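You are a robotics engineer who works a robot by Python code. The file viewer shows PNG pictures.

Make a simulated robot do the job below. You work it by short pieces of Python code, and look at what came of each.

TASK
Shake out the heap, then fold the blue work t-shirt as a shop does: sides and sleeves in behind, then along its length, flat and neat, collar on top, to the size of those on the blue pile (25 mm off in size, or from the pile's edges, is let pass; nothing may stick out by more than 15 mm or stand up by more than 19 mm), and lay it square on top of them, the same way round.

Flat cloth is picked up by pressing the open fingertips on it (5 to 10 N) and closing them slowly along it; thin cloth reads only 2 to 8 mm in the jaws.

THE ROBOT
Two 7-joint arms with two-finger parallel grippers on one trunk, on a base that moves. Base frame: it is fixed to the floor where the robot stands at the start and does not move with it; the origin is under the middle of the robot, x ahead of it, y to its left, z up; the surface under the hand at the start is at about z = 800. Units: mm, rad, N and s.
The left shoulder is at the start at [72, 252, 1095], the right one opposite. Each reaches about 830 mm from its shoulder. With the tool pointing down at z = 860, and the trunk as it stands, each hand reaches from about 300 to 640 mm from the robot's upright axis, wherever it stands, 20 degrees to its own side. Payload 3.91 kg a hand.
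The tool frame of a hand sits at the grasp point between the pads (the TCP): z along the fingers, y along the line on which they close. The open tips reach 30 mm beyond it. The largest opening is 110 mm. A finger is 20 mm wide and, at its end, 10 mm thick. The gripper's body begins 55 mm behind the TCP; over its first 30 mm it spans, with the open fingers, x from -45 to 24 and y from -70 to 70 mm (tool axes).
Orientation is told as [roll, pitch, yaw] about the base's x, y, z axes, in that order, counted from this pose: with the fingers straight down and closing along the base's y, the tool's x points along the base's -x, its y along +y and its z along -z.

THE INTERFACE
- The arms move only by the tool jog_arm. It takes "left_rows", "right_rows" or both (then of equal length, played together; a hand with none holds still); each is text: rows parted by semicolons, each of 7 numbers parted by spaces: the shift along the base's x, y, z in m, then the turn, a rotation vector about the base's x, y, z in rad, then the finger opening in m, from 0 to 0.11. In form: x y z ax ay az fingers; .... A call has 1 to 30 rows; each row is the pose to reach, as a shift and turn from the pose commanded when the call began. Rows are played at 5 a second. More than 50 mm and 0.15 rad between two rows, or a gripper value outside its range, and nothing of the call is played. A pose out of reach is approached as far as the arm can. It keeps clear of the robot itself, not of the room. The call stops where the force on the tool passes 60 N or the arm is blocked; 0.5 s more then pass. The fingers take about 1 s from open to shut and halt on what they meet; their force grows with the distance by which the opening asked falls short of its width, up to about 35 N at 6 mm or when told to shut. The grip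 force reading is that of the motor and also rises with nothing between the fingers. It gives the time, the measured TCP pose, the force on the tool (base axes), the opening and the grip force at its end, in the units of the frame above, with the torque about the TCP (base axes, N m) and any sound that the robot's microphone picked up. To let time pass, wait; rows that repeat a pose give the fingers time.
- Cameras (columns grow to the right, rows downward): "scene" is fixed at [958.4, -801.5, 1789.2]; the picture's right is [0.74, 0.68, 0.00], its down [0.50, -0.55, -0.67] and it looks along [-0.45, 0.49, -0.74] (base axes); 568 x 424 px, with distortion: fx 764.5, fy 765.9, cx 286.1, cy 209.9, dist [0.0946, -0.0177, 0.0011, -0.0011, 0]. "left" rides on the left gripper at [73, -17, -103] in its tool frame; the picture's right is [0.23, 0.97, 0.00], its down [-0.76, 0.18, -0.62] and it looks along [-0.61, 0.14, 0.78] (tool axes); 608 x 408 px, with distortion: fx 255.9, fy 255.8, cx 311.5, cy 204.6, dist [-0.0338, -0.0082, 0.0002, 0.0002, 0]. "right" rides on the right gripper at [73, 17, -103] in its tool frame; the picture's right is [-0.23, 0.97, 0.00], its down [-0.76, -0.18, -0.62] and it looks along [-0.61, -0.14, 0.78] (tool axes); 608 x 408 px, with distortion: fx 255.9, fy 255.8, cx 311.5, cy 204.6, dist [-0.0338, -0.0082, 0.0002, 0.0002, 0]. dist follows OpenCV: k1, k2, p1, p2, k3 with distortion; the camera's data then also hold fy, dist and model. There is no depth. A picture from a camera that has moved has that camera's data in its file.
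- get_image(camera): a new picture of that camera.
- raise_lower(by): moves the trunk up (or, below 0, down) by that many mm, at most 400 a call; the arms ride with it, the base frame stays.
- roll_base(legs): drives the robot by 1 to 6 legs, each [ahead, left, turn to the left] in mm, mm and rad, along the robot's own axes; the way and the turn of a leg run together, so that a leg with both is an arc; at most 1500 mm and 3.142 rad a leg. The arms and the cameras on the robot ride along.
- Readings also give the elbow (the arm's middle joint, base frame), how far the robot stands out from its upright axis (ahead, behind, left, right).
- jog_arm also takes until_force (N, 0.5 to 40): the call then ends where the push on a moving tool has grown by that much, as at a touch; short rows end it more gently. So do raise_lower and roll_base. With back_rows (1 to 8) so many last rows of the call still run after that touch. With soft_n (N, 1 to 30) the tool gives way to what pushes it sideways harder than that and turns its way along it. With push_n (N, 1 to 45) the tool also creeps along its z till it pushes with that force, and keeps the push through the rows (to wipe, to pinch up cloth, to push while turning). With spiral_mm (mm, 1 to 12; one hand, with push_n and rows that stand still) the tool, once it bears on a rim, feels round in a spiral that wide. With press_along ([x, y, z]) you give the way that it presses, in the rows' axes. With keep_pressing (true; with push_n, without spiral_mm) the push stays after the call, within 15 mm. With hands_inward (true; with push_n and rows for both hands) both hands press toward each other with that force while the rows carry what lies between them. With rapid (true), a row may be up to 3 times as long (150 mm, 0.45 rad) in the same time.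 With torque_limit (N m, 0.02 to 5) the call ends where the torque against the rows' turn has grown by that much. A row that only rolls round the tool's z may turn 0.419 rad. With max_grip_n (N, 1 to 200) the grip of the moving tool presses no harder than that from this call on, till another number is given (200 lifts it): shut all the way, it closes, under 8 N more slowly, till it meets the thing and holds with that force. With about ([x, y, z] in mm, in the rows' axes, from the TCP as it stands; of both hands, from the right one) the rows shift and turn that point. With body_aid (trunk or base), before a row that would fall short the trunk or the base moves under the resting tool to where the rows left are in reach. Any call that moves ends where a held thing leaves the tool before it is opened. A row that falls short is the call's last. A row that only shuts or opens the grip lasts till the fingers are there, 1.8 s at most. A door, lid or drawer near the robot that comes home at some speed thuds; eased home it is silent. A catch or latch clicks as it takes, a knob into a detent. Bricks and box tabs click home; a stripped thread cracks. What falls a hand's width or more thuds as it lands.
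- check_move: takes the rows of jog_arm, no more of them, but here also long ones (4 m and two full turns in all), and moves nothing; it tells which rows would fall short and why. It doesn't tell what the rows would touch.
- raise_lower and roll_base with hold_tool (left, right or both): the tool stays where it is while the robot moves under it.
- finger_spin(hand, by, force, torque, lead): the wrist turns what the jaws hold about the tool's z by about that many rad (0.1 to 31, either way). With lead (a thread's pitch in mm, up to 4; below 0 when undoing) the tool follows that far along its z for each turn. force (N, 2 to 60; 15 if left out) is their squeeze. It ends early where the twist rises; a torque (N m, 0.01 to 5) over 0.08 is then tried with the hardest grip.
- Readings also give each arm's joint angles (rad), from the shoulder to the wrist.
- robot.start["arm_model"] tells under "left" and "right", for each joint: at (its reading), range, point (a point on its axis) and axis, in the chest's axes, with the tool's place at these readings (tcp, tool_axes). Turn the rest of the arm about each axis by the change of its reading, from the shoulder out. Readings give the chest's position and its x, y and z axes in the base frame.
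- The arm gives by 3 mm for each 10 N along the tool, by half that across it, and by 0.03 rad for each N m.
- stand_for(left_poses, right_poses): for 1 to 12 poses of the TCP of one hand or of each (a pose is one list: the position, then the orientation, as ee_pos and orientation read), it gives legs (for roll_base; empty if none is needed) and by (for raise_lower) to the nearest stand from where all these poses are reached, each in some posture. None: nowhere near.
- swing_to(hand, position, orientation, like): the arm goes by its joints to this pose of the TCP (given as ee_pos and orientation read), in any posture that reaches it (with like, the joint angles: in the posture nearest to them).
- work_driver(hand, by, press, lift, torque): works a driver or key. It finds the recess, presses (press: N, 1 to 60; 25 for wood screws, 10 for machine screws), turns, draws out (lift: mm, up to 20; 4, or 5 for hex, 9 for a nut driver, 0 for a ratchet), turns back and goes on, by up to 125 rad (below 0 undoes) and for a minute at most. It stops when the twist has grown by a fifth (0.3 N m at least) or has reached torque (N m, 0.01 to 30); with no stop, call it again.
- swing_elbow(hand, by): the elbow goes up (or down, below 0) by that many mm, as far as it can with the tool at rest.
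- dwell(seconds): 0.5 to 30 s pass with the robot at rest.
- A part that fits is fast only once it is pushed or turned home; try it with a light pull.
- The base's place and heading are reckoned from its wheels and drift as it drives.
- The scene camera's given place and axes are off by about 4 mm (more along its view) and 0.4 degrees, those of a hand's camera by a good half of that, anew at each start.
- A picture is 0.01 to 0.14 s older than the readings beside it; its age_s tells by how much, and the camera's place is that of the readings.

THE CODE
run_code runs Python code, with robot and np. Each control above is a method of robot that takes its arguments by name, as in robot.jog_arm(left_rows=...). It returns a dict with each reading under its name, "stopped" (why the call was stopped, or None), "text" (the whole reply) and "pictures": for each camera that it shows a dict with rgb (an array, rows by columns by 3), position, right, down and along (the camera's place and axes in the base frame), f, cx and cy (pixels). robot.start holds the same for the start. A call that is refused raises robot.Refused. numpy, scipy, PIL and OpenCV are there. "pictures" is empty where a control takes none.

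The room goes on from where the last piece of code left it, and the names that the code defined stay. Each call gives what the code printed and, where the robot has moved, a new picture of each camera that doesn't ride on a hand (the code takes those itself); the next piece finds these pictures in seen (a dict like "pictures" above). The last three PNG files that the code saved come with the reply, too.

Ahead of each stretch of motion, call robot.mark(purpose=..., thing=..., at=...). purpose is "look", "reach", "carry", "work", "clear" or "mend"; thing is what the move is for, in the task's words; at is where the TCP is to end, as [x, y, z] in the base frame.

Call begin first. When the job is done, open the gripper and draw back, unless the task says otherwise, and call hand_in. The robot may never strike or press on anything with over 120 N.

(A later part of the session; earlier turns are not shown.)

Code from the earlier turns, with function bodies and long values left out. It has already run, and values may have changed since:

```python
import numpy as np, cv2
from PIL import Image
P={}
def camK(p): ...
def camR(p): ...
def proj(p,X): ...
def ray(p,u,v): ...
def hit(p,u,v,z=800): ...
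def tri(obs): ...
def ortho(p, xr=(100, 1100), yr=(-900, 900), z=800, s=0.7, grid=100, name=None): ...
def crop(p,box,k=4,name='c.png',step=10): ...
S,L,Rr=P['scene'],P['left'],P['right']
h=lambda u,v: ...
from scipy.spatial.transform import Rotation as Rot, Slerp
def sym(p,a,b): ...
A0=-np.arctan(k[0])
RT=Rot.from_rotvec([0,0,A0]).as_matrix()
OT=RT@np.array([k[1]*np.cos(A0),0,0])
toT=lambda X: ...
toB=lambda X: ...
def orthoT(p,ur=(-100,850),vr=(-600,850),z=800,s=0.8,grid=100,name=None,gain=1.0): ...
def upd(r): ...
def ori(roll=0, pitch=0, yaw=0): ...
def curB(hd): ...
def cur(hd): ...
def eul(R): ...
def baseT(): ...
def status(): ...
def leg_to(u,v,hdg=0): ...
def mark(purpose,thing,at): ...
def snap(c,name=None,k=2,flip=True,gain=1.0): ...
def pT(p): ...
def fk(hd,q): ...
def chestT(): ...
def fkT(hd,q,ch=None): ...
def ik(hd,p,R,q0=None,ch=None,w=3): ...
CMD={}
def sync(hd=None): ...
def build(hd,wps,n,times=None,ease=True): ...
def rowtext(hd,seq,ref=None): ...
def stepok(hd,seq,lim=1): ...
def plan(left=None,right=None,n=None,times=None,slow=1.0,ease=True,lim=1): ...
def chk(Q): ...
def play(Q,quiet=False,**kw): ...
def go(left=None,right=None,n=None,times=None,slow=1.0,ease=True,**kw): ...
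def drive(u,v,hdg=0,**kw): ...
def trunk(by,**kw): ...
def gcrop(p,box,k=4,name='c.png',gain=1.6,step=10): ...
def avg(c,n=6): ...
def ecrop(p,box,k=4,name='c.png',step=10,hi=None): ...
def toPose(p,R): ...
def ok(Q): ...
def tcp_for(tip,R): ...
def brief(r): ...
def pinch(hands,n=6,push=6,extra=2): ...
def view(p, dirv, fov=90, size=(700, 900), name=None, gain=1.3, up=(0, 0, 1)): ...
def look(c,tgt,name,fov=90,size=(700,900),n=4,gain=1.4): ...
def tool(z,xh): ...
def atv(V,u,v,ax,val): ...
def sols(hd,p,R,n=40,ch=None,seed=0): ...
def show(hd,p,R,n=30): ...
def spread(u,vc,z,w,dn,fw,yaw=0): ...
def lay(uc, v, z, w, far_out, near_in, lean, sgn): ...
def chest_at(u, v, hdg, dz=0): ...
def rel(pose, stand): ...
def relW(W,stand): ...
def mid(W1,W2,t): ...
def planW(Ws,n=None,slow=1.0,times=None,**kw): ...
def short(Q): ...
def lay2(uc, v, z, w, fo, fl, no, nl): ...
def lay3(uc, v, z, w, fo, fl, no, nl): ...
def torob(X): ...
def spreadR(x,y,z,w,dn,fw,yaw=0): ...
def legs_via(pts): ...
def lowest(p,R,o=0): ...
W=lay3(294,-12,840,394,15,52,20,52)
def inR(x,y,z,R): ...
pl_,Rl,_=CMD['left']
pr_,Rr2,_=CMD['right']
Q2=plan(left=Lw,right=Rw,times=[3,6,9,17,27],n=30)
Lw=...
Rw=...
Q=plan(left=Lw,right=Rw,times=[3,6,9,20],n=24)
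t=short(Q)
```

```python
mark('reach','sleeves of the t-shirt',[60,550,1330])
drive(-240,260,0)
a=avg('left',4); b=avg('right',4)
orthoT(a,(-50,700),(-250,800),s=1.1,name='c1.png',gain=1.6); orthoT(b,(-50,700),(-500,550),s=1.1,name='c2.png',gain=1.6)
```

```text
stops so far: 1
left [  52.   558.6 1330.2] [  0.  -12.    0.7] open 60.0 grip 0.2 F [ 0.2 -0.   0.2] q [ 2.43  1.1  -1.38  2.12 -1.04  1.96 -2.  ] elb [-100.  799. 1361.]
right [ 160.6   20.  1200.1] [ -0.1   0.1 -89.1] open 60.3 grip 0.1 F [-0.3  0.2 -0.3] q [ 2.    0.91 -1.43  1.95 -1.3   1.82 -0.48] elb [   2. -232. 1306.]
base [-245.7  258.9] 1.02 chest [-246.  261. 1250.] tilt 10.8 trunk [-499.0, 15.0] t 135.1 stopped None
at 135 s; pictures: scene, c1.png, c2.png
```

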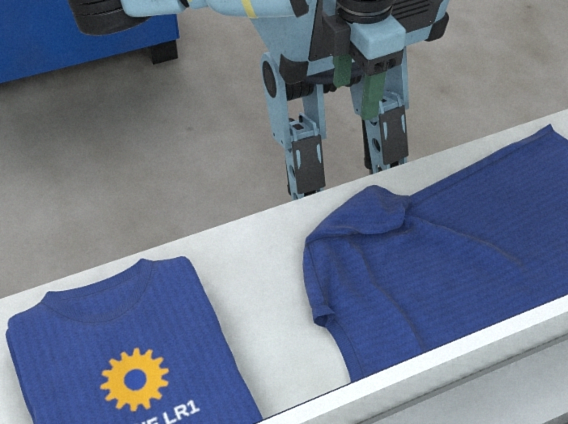

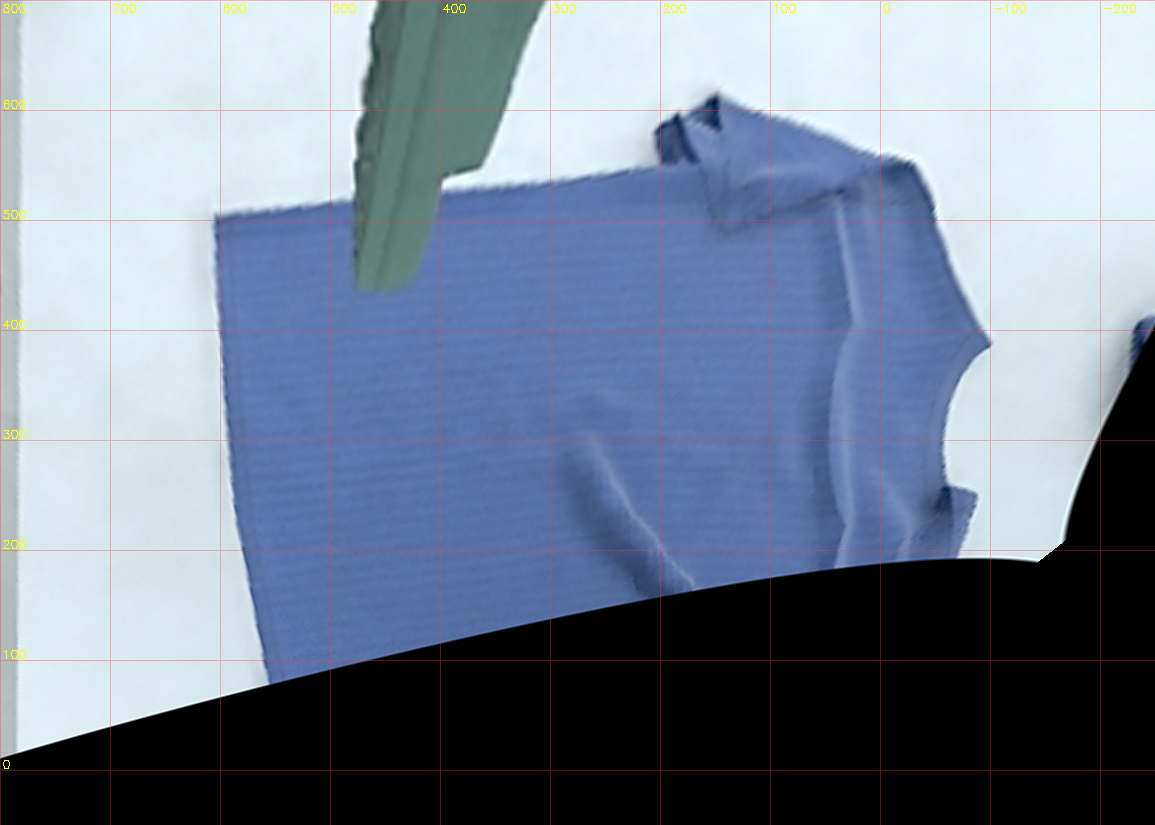

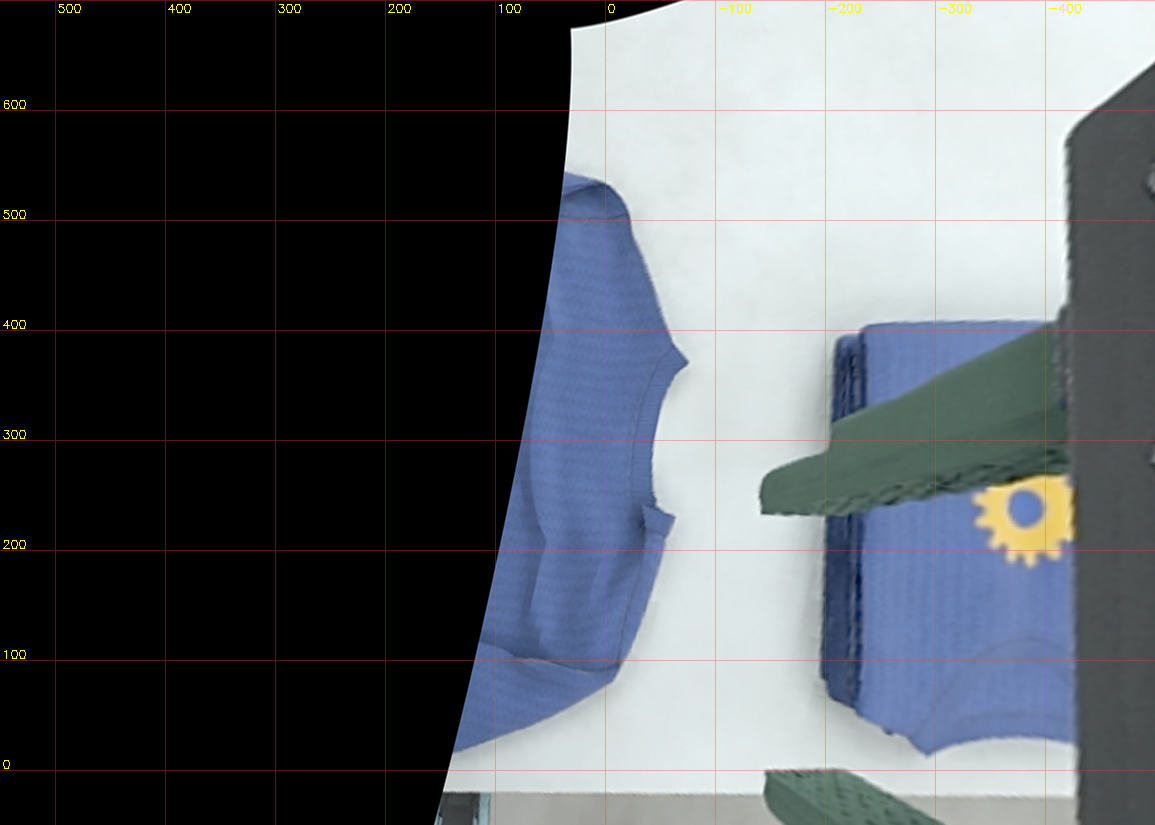

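```python
RT0,OT0=RT.copy(),OT.copy(); A00=A0
def pT(p):
    q=dict(p)
    if 'T' in p: R_,O_=p['T']
    elif p['f']>700: R_,O_=RT0,OT0
    else: R_,O_=RT,OT
    q['position']=(np.array(p['position'],float)-O_)@R_
    for a in('right','down','along'): q[a]=np.array(p[a])@R_
    return q
def orthoT(p,ur=(-100,850),vr=(-600,850),z=800,s=0.8,grid=100,name=None,gain=1.0):
    q=pT(p)
    if gain!=1: q['rgb']=(255*(p['rgb']/255.)**(1/gain)).astype(np.uint8)
    return ortho(q,ur,vr,z,s,grid,name)
def edge_u(p,vs,u0=0,z=800,span=50,sign=1):
    q=pT(p); g=p['rgb'].astype(np.float32).mean(2); out=[]
    for v in vs:
        us=np.arange(u0-span,u0+span,.5); uv=proj(q,np.c_[us,np.full_like(us,v),np.full_like(us,z)]).astype(np.float32)
        if uv.min()<1 or uv[:,0].max()>g.shape[1]-2 or uv[:,1].max()>g.shape[0]-2: continue
        s_=cv2.remap(g,uv[None,:,0],uv[None,:,1],cv2.INTER_LINEAR)[0]; d=sign*(s_[6:]-s_[:-6]); i=d.argmax(); out.append((v,us[i+3],round(float(d[i]))))
    return out
def edge_v(p,us,v0,z=800,span=50,sign=-1):
    q=pT(p); g=p['rgb'].astype(np.float32).mean(2); out=[]
    for u in us:
        vs=np.arange(v0-span,v0+span,.5); uv=proj(q,np.c_[np.full_like(vs,u),vs,np.full_like(vs,z)]).astype(np.float32)
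        if uv.min()<1 or uv[:,0].max()>g.shape[1]-2 or uv[:,1].max()>g.shape[0]-2: continue
        s_=cv2.remap(g,uv[None,:,0],uv[None,:,1],cv2.INTER_LINEAR)[0]; d=sign*(s_[6:]-s_[:-6]); i=d.argmax(); out.append((u,vs[i+3],round(float(d[i]))))
    return out
np.set_printoptions(suppress=True,linewidth=200)
print(np.array(edge_u(b,range(-400,100,50),-20,span=18)).T)
print(np.array(edge_v(a,range(50,750,70),785,span=25)).T)
print(np.array(edge_u(a,range(-100,750,70),780,span=40,sign=-1)).T)
print(np.array(edge_u(b,range(-400,50,70),780,span=40,sign=-1)).T)
print('scene',np.array(edge_u(P['scene'],range(-400,600,100),0,span=12)).T)
print('start L',np.array(edge_v(L,range(20,140,30),780,span=25)).T)
print('pile edge',np.array(edge_v(b,range(100,400,50),-195,span=20,sign=1)).T, np.array(edge_v(Rr,range(100,400,50),-195,z=855,span=20,sign=1)).T)
snap('left','left.png',gain=1.4)
```

```text
[[-400.  -350.  -300.  -250.  -200.  -150.  -100.   -50.     0.    50. ]
 [ -23.5  -22.5  -23.   -17.    -4.    -4.   -21.5  -21.5  -20.5  -20.5]
 [  39.    59.    59.    69.     9.    15.    63.    69.    80.    78. ]]
[[ 50.  120.  190.  260.  330.  400.  470.  540.  610.  680. ]
 [784.5 783.5 784.  783.  782.5 782.  804.5 808.  782.  781.5]
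 [ 54.   68.   45.   31.   34.   36.   43.   45.   26.   34. ]]
[[-100.   -30.    40.   110.   180.   250.   320.   390.   460.   530.   600.   670.   740. ]
 [ 764.5  768.   762.5  764.5  768.   768.5  817.   797.   767.   765.5  766.5  765.5  754.5]
 [  39.    36.    27.    30.    34.    27.     2.     1.    31.    34.    25.    20.    40. ]]
[[-400.]
 [ 744.]
 [  48.]]
scene [[-400.  -300.  -200.  -100.     0.   100.   200.   300.   400.   500. ]
 [   1.5    1.5    1.5    1.5    2.    -2.5    1.5    1.     2.     1.5]
 [  49.    57.    57.    62.    48.    29.    42.    44.    51.    53. ]]
start L [[ 20.   50.   80.  110. ]
 [777.5 777.  778.5 780. ]
 [ 40.   58.   50.   43. ]]
pile edge [[ 100.   150.   200.   250.   300.   350. ]
 [-196.  -198.5 -199.5 -202.5 -204.5 -206. ]
 [  73.    61.    58.     1.    50.    57. ]] [[ 100.   150.   200.   250.   300.   350. ]
 [-200.  -199.5 -198.  -201.  -201.  -199. ]
 [  74.    54.    58.    70.    63.    82. ]]
at 135 s; pictures: left.png
```

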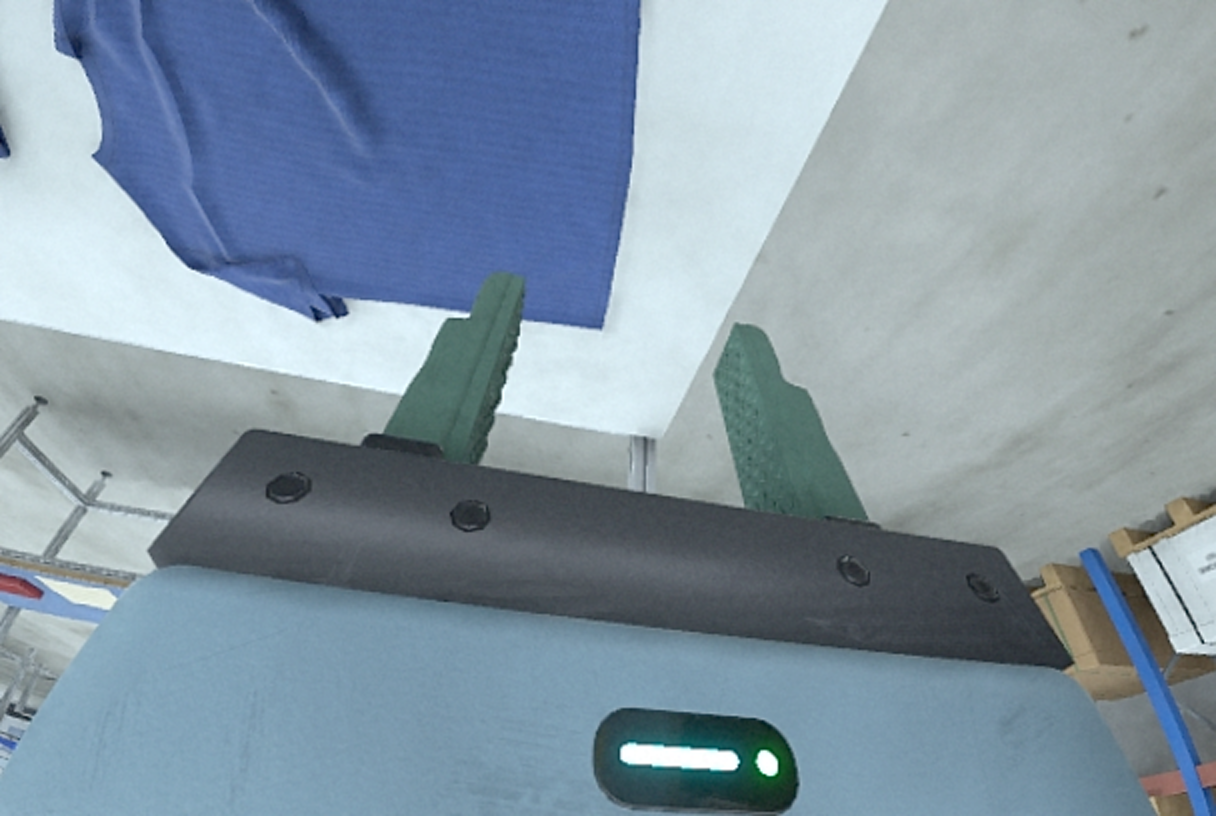

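```python
def reframe(du,dv,phi=0):
    global RT,OT,A0
    RT=RT@Rot.from_rotvec([0,0,-phi]).as_matrix(); OT=OT-RT@np.array([du,dv,0.]); A0=A0-phi; sync()
for p_ in(L,Rr): p_['T']=(RT0,OT0)
reframe(20.7,-3,0.005); status()
def enh(im,hi=None):
    f=im.astype(float); m=(f[...,2]>f[...,0]*1.3)&(f[...,2]>30)
    lo,top=np.percentile(f[...,2][m],[0.5,99.7]); g=np.clip((f.mean(2)/f.mean(2)[m].mean()*f[...,2][m].mean()-lo*.7)/(top*1.1-lo*.7),0,1)
    out=im.copy(); out[m]=(np.stack([g*.75,g*.85,g],-1)[m]*255).astype(np.uint8); return out
def eortho(p,ur,vr,z=804,s=1.2,grid=50,name='c.png'):
    q=pT(p); q['rgb']=enh(p['rgb']); return ortho(q,ur,vr,z,s,grid,name)
a=avg('left',10); sc=avg('scene',10)
eortho(a,(50,700),(-150,650),s=1.5,name='c1.png'); eortho(sc,(0,380),(-120,620),s=1.7,name='c2.png')
ecrop(sc,(295,175,440,335),6,'c3.png')
```

```text
left [  69.9  555.9 1330.2] [  0. -12.   1.] open 60.0 grip 0.2 F [ 0.2 -0.   0.2] q [ 2.43  1.1  -1.38  2.12 -1.04  1.96 -2.  ] elb [ -83.  795. 1361.]
right [ 181.2   17.8 1200.1] [ -0.1   0.1 -88.8] open 60.3 grip 0.1 F [-0.3  0.2 -0.3] q [ 2.    0.91 -1.43  1.95 -1.3   1.82 -0.48] elb [  24. -235. 1306.]
base [-226.3  254.6] 1.3 chest [-226.  257. 1250.] tilt 10.8 trunk [-499.0, 15.0] t 135.1 stopped None
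at 135 s; pictures: c1.png, c2.png, c3.png
```

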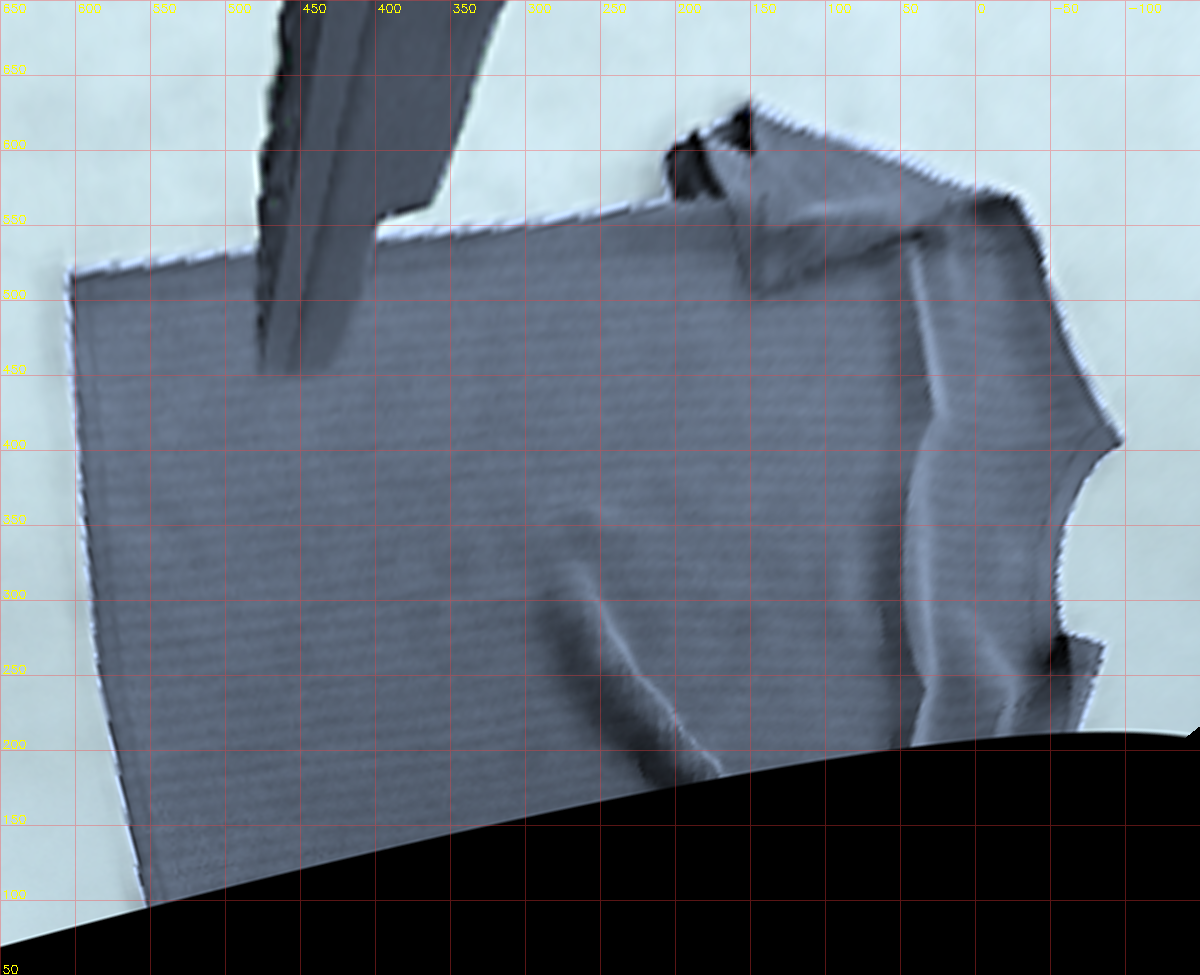

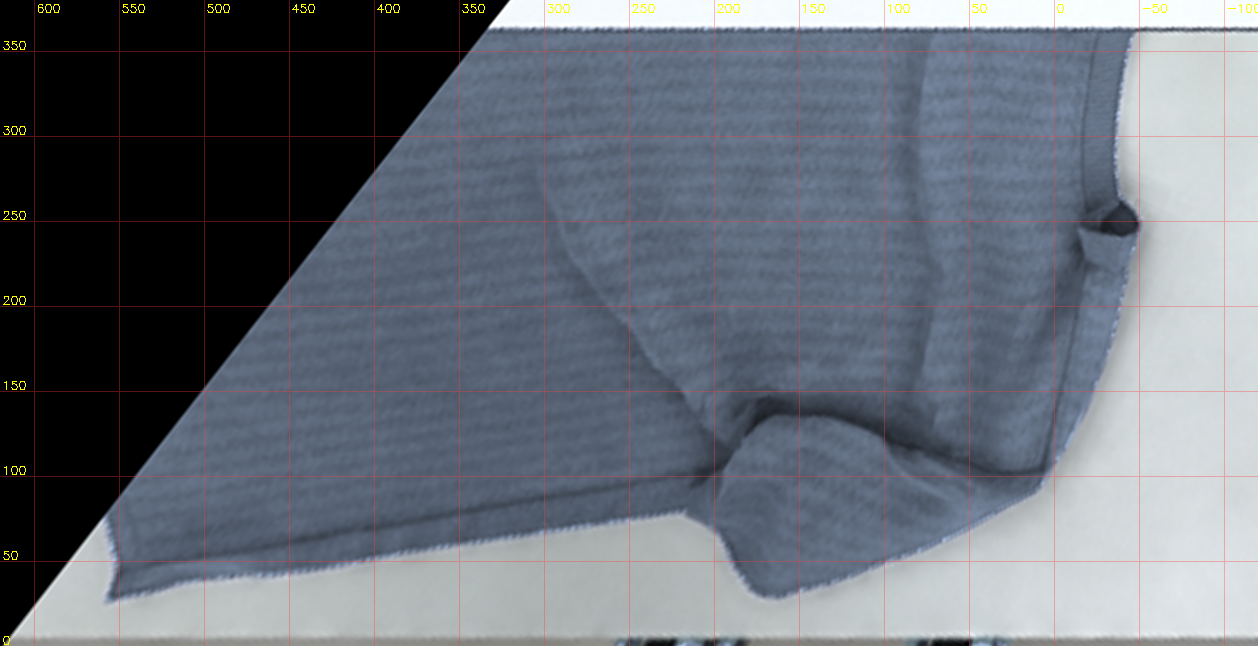

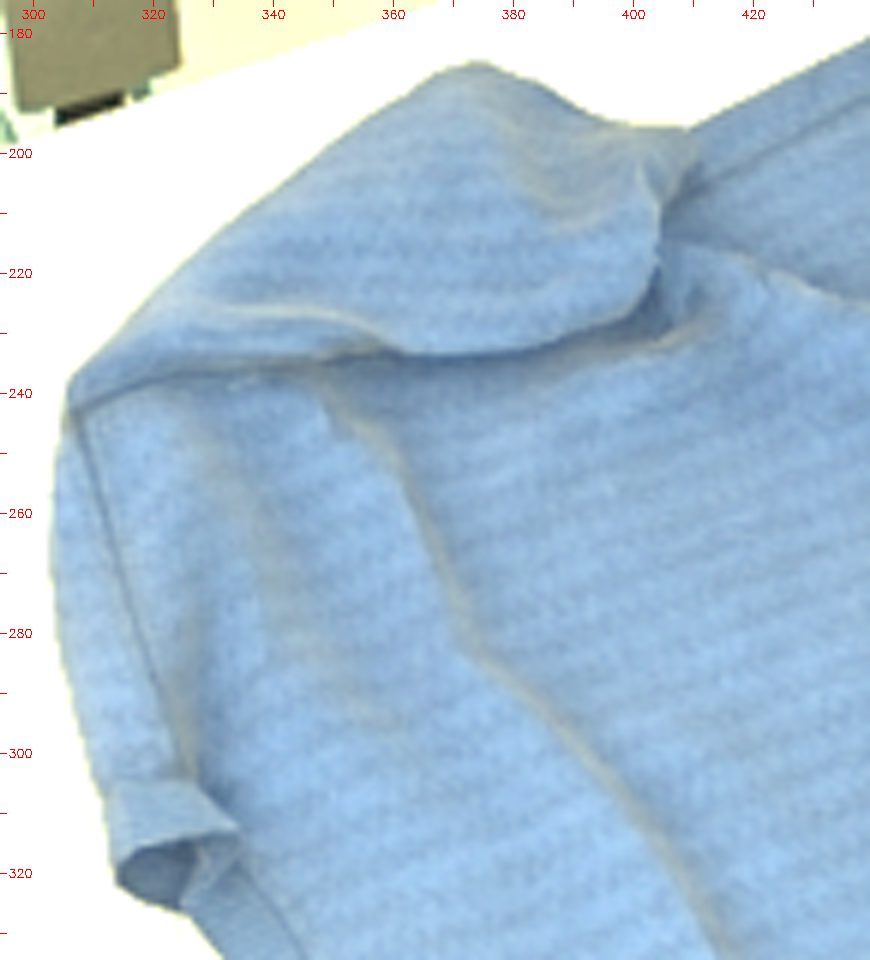

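```python
aT,sT,bT=pT(a),pT(sc),pT(b)
for nm,Xa,Xs in [('near HPS',(272,-86),(243,-22)),('back neck',(310,-55),(300,-37))]:
    print(nm,tri([(aT,*proj(aT,[*Xa,804])[0]),(sT,*proj(sT,[*Xs,804])[0])]))
for yl in(-80,90):
  for yr in(-175,-5):
    Q=plan(left=[([50,535,900],ori(0,0,yl),40),([45,535,828],ori(0,0,yl),36)],right=[([330,-48,900],ori(0,0,yr),40),([330,-45,828],ori(0,0,yr),36)],times=[5,6],n=16); print(yl,yr,short(Q))
```

```text
near HPS (array([258.66522541, -39.54388423, 842.69378118]), [np.float64(8.16270492617727), np.float64(8.162704926177154)])
back neck (array([304.77664805, -41.95896954, 815.86008922]), [np.float64(1.8719392609154306), np.float64(1.8719392609155234)])
-80 -175 left hand would fall short: row 13 (row 13: joint 3, 7 at its end; short by 29.0 mm and 0.087 rad; another posture of the arm reaches the last pose)
-80 -5 left hand would fall short: row 13 (row 13: joint 3, 7 at its end; short by 29.0 mm and 0.087 rad; another posture of the arm reaches the last pose)
90 -175 every row is in reach
90 -5 every row is in reach
at 135 s; pictures: scene
```

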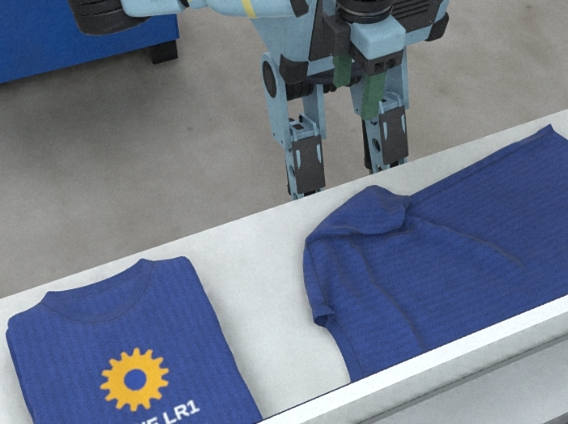

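```python
Q=plan(left=[([60,520,960],ori(0,0,92),38)],right=[([340,-45,980],ori(0,0,-178),38)],slow=1.15); t=short(Q); print(t)
if 'every row' in t:
    mark('reach','collar and hem corner of the t-shirt',[60,520,960]); play(Q)
    a=avg('left',5); b=avg('right',5)
    eortho(a,(-60,250),(400,700),s=3,name='c1.png'); eortho(b,(0,450),(-120,380),s=2.2,name='c2.png'); Image.fromarray(enh(cv2.resize(b['rgb'],None,fx=2,fy=2,interpolation=cv2.INTER_CUBIC))).save('c3.png')
```

```text
every row is in reach
stops so far: 1
left [ 60.7 519.8 960.4] [ 0.   0.1 92. ] open 39.1 grip 0.1 F [ 0.2 -0.  -0.1] q [ 1.75  1.11 -1.94  2.4  -1.86  1.32 -0.23] elb [ -44.  798. 1234.]
right [340.3 -45.3 979.2] [   0.2    0.1 -177.9] open 37.3 grip 0.1 F [-0.3 -0.  -0.3] q [ 1.65  0.72 -1.63  1.28 -1.61  1.42  0.55] elb [  70. -188. 1216.]
base [-226.3  254.6] 1.42 chest [-226.  257. 1251.] tilt 10.8 trunk [-499.0, 15.0] t 138.7 stopped None
at 139 s; pictures: scene, c1.png, c2.png, c3.png
```

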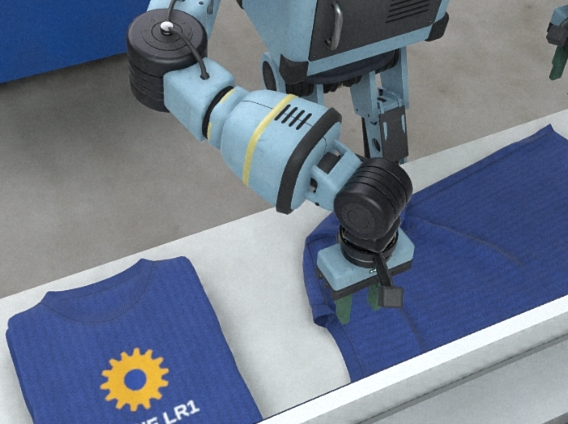

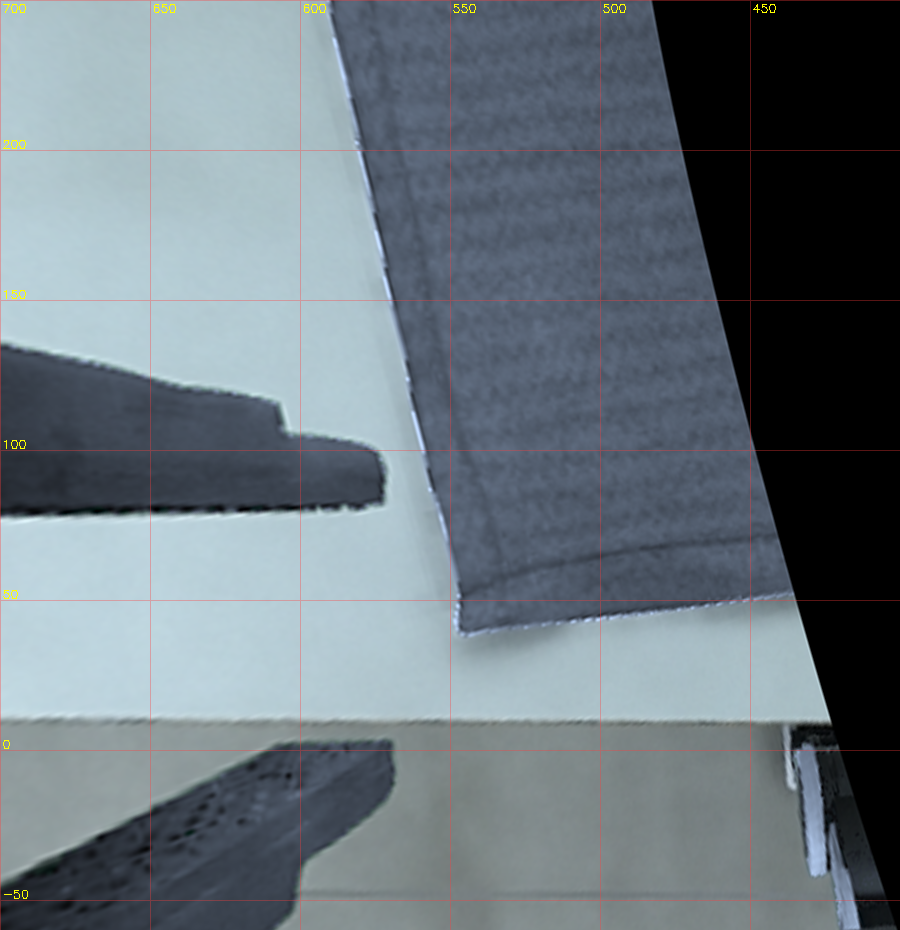

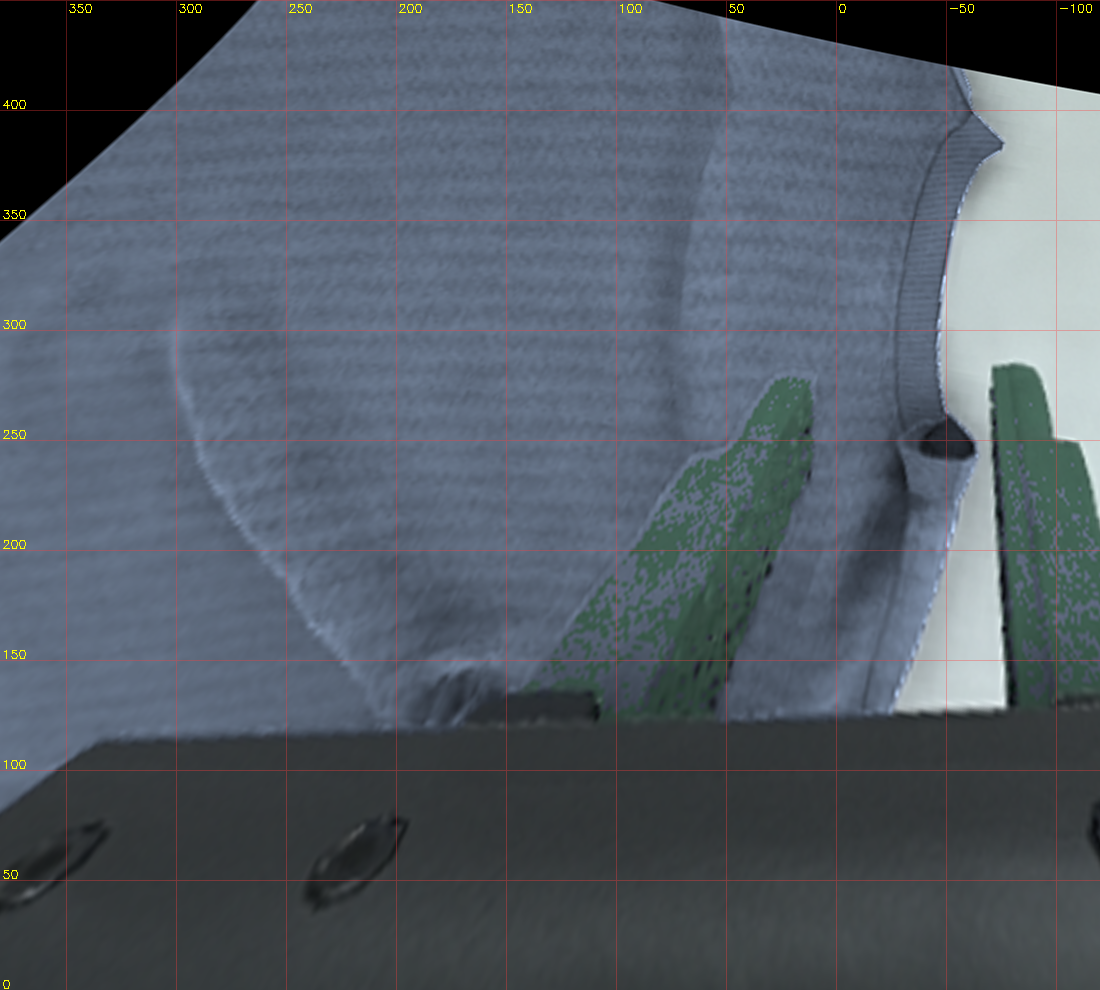

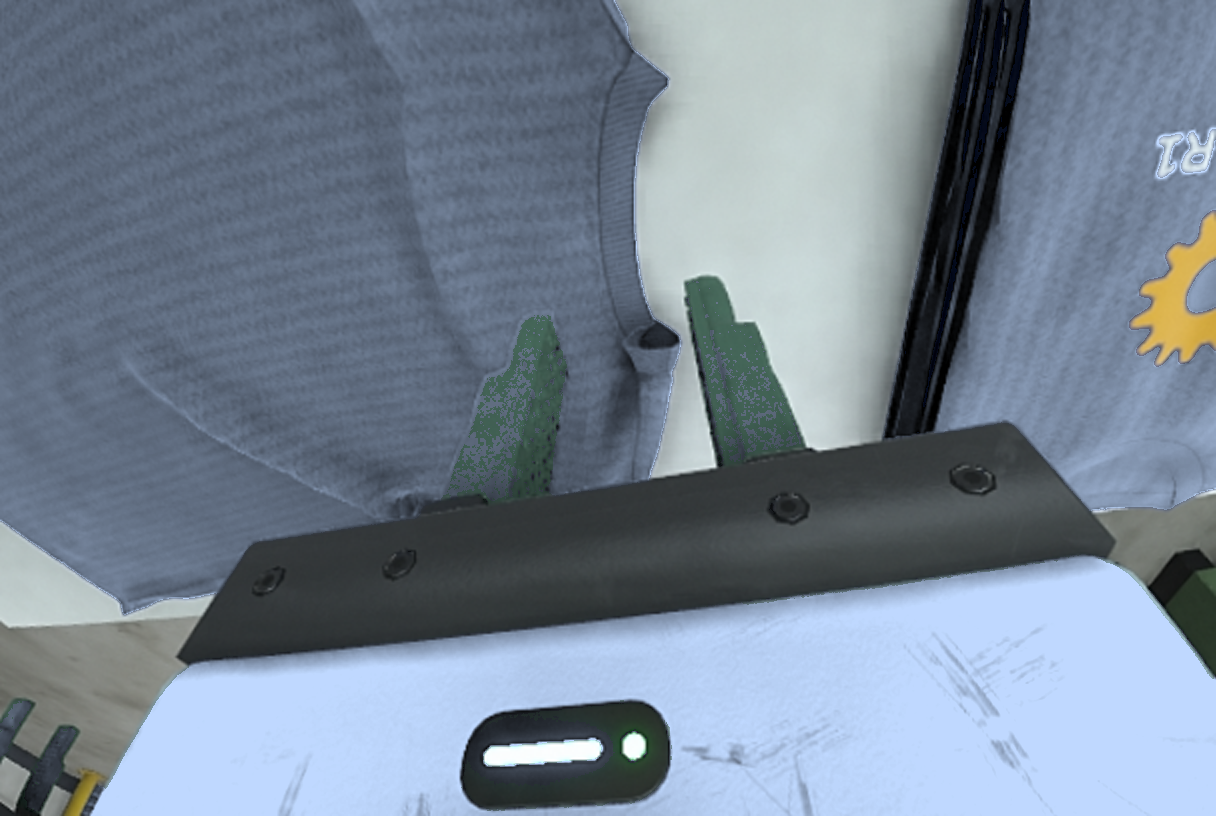

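```python
def press_pinch(hands,push=6,wait=4,n=6,extra=2):
    Q={}
    for hd in hands:
        p,R,o=CMD[hd]; Q[hd]=[(p,R,o)]*wait+[(p,R,o*(1-(i+1)/n)) for i in range(n)]+[(p,R,0)]*extra
    return play(Q,push_n=push)
gl=np.array([48,531,839.]); gr=np.array([318,-38,839.])
Q=plan(left=[(gl,ori(0,0,86),38)],right=[(gr,ori(0,0,-182),38)],slow=1.8); t=short(Q); print(t)
if 'every row' in t:
    mark('reach','collar and hem corner of the t-shirt',gl); play(Q)
    press_pinch(['left','right'])
    snap('left','left.png',gain=1.5); snap('right','right.png',gain=1.5)
```

```text
every row is in reach
stops so far: 1
left [ 48.6 531.  838.9] [ 0.2 -0.1 85.8] open 39.1 grip 0.0 F [ 0.4 -0.1  0. ] q [ 1.5   1.03 -2.08  2.22 -2.17  1.1  -0.3 ] elb [ -34.  785. 1183.]
right [318.4 -38.6 838.5] [ -0.2  -0.1 178.2] open 37.3 grip 0.1 F [-0.2  0.   0.2] q [ 1.42  0.66 -1.67  1.18 -1.71  1.18  0.61] elb [  66. -169. 1149.]
base [-226.3  254.6] 1.42 chest [-226.  257. 1250.] tilt 10.8 trunk [-499.0, 15.0] t 140.4 stopped None
stops so far: 1
left [ 48.4 530.2 834.5] [-0.3 -0.2 86.1] open 2.8 grip 34.6 F [ 0.9 -0.3  5.2] q [ 1.48  1.02 -2.08  2.21 -2.19  1.1  -0.29] elb [ -34.  784. 1179.]
right [319.2 -37.4 836.9] [ -0.4  -0.1 177.8] open 1.8 grip 35.0 F [-0.6  0.9  5.5] q [ 1.41  0.65 -1.67  1.17 -1.71  1.18  0.61] elb [  67. -168. 1148.]
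base [-226.3  254.6] 1.42 chest [-227.  257. 1250.] tilt 10.8 trunk [-499.0, 15.0] t 148.9 stopped None
at 149 s; pictures: scene, left.png, right.png
```

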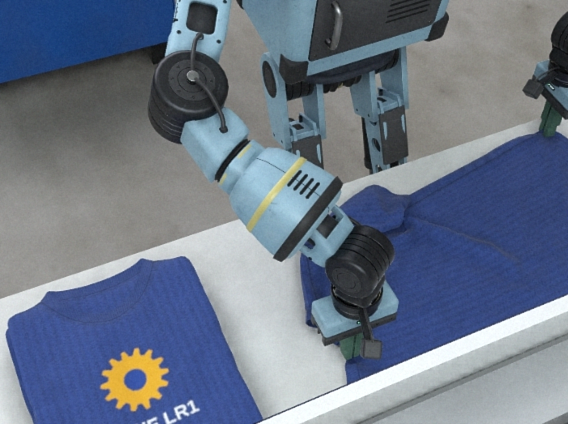

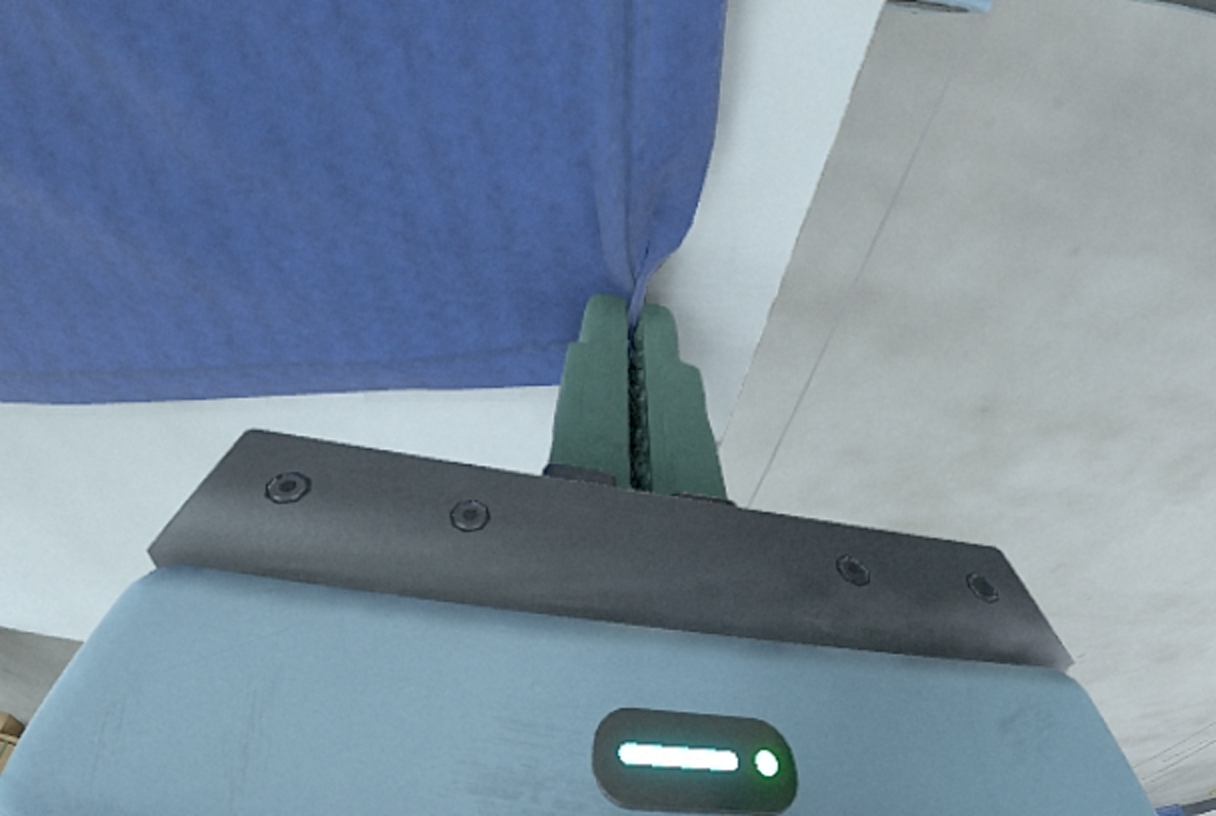

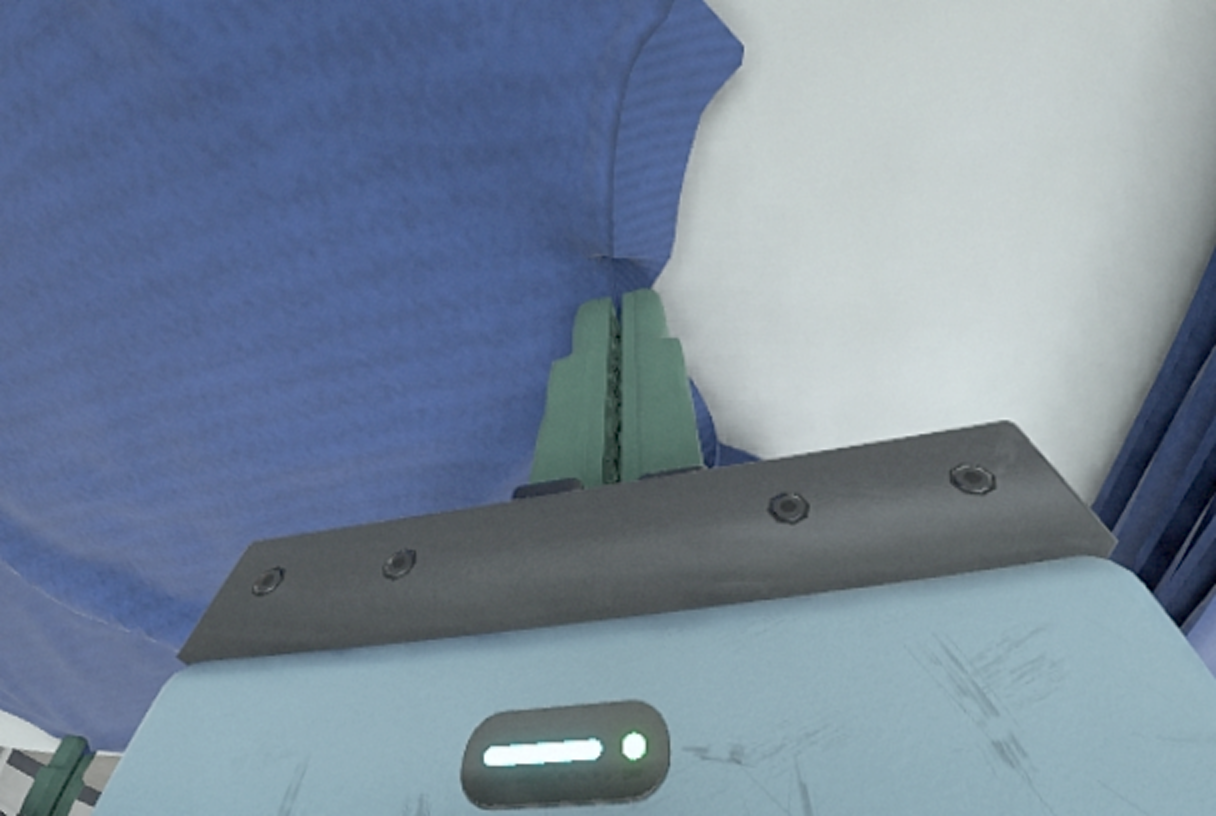

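```python
mark('work','smooth the t-shirt',[47,570,842])
go(left=[([48,536,843],)],right=[([319,-42,843],)],n=2,quiet=True)
go(left=[([46,572,843],)],right=[([320,-68,843],)],n=7,ease=False,until_force=3.5)
sc=avg('scene',6); eortho(sc,(0,380),(-120,620),s=1.7,name='c2.png'); snap('right','right.png',gain=1.5)
```

```text
stops so far: 1
stops so far: 1
left [ 45.7 572.6 839.2] [-0.1 -0.2 86. ] open 2.8 grip 35.1 F [ 0.8 -1.3  0.2] q [ 1.5   1.16 -2.09  2.21 -2.16  1.07 -0.43] elb [ -69.  807. 1193.]
right [318.5 -68.3 838.9] [ -0.2  -0.2 177.9] open 1.8 grip 34.8 F [-0.4  1.1 -0.2] q [ 1.41  0.7  -1.66  1.16 -1.69  1.18  0.55] elb [  59. -181. 1150.]
base [-226.3  254.6] 1.42 chest [-226.  257. 1250.] tilt 10.8 trunk [-499.0, 15.0] t 152.3 stopped None
at 152 s; pictures: scene, c2.png, right.png
```

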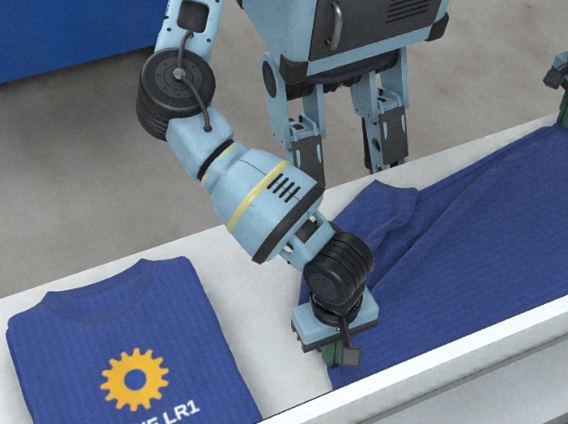

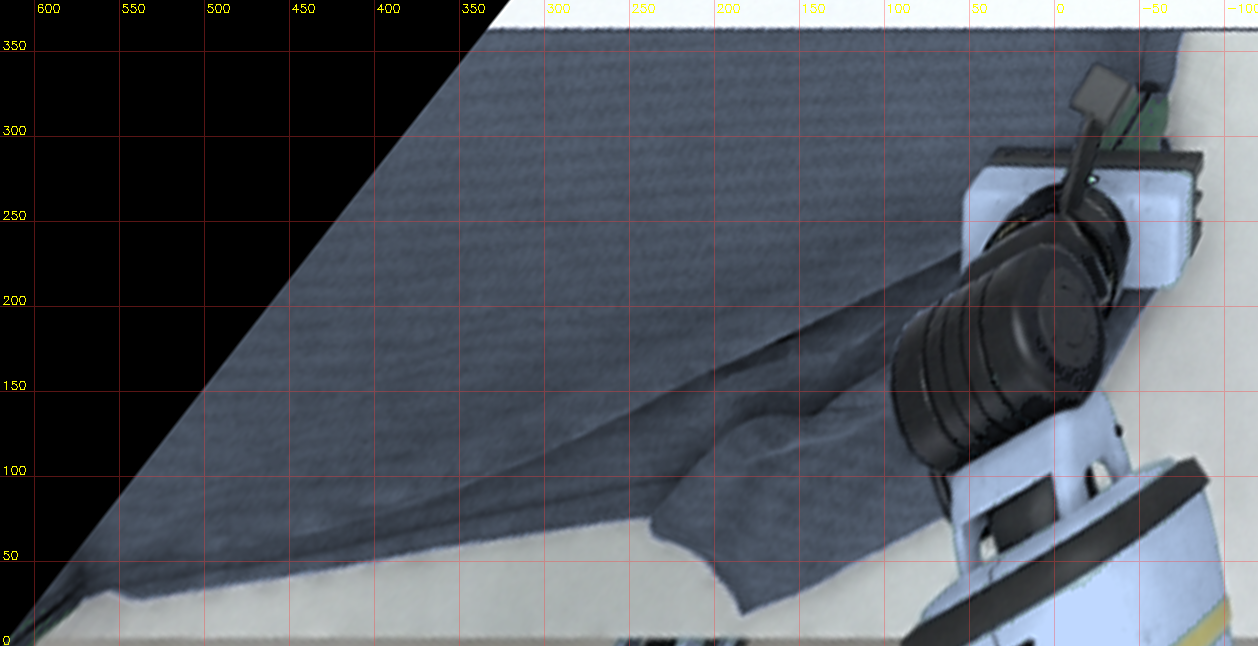

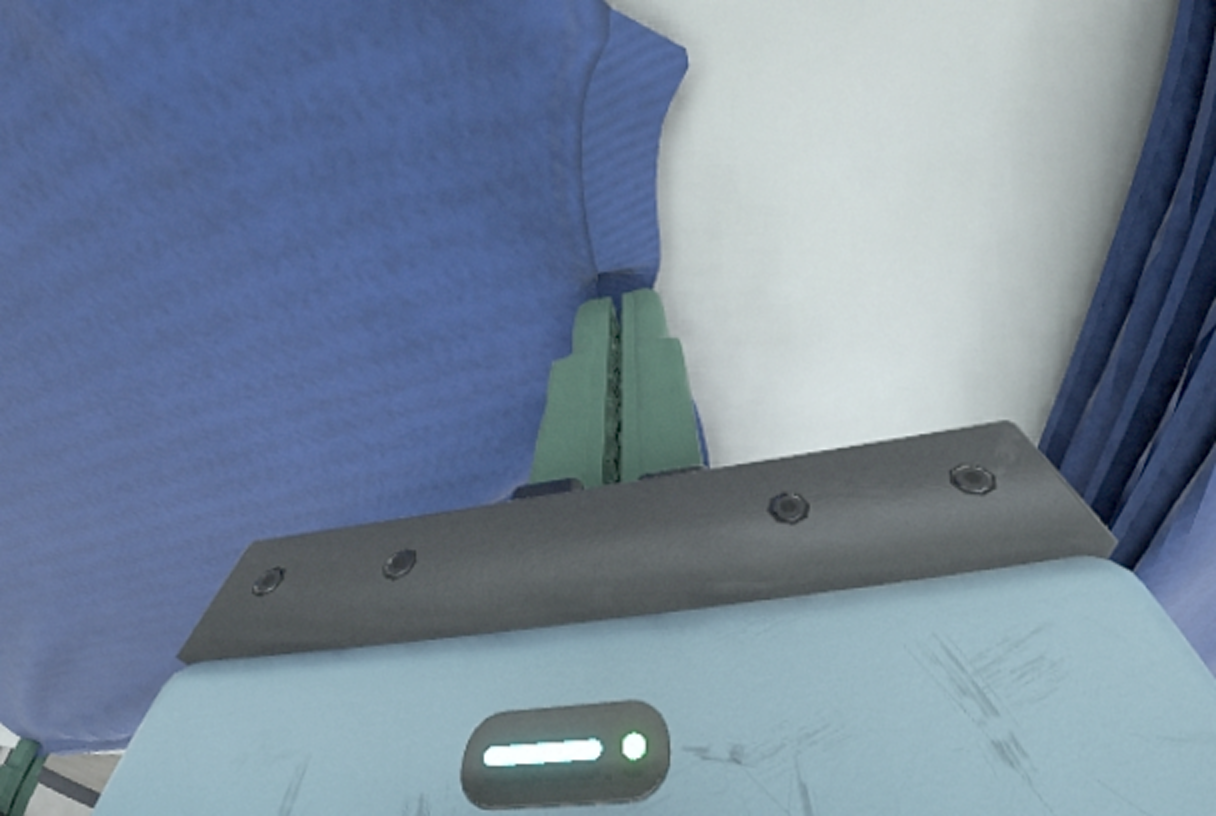

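```python
Rc=CMD['right'][1]
Q=plan(right=[([318,-64,838],Rc,22),([318,-64,880],Rc,25),([200,40,980],ori(0,0,-130),40),([70,170,990],ori(0,0,-72),45)],left=[([46,569,839],),([46,569,839],),([46,569,839],),([46,569,839],)],times=[3,5,11,18],n=18); t=short(Q); print(t)
if 'every row' in t:
    mark('reach','near sleeve of the t-shirt',[70,170,990]); play(Q)
    b=avg('right',5); sc=avg('scene',6)
    eortho(b,(-50,450),(-120,300),s=2.2,name='c1.png'); eortho(sc,(0,380),(-120,620),s=1.7,name='c2.png'); Image.fromarray(enh(cv2.resize(b['rgb'],None,fx=2,fy=2,interpolation=cv2.INTER_CUBIC))).save('c3.png')
```

```text
every row is in reach
stops so far: 1
left [ 45.2 569.7 835.6] [-0.  -0.3 86. ] open 2.8 grip 35.0 F [ 0.3 -0.1  0.7] q [ 1.5   1.15 -2.08  2.2  -2.17  1.07 -0.42] elb [ -67.  805. 1190.]
right [ 69.  168.8 986.7] [  0.4  -0.1 -71.6] open 43.7 grip 0.2 F [-0.3 -0.1  0.1] q [ 1.66  0.55 -1.72  2.28 -1.77  1.48 -0.12] elb [ 100. -136. 1211.]
base [-226.3  254.6] 1.42 chest [-226.  257. 1250.] tilt 11.0 trunk [-499.0, 15.0] t 158.0 stopped None
at 158 s; pictures: scene, c1.png, c2.png, c3.png
```

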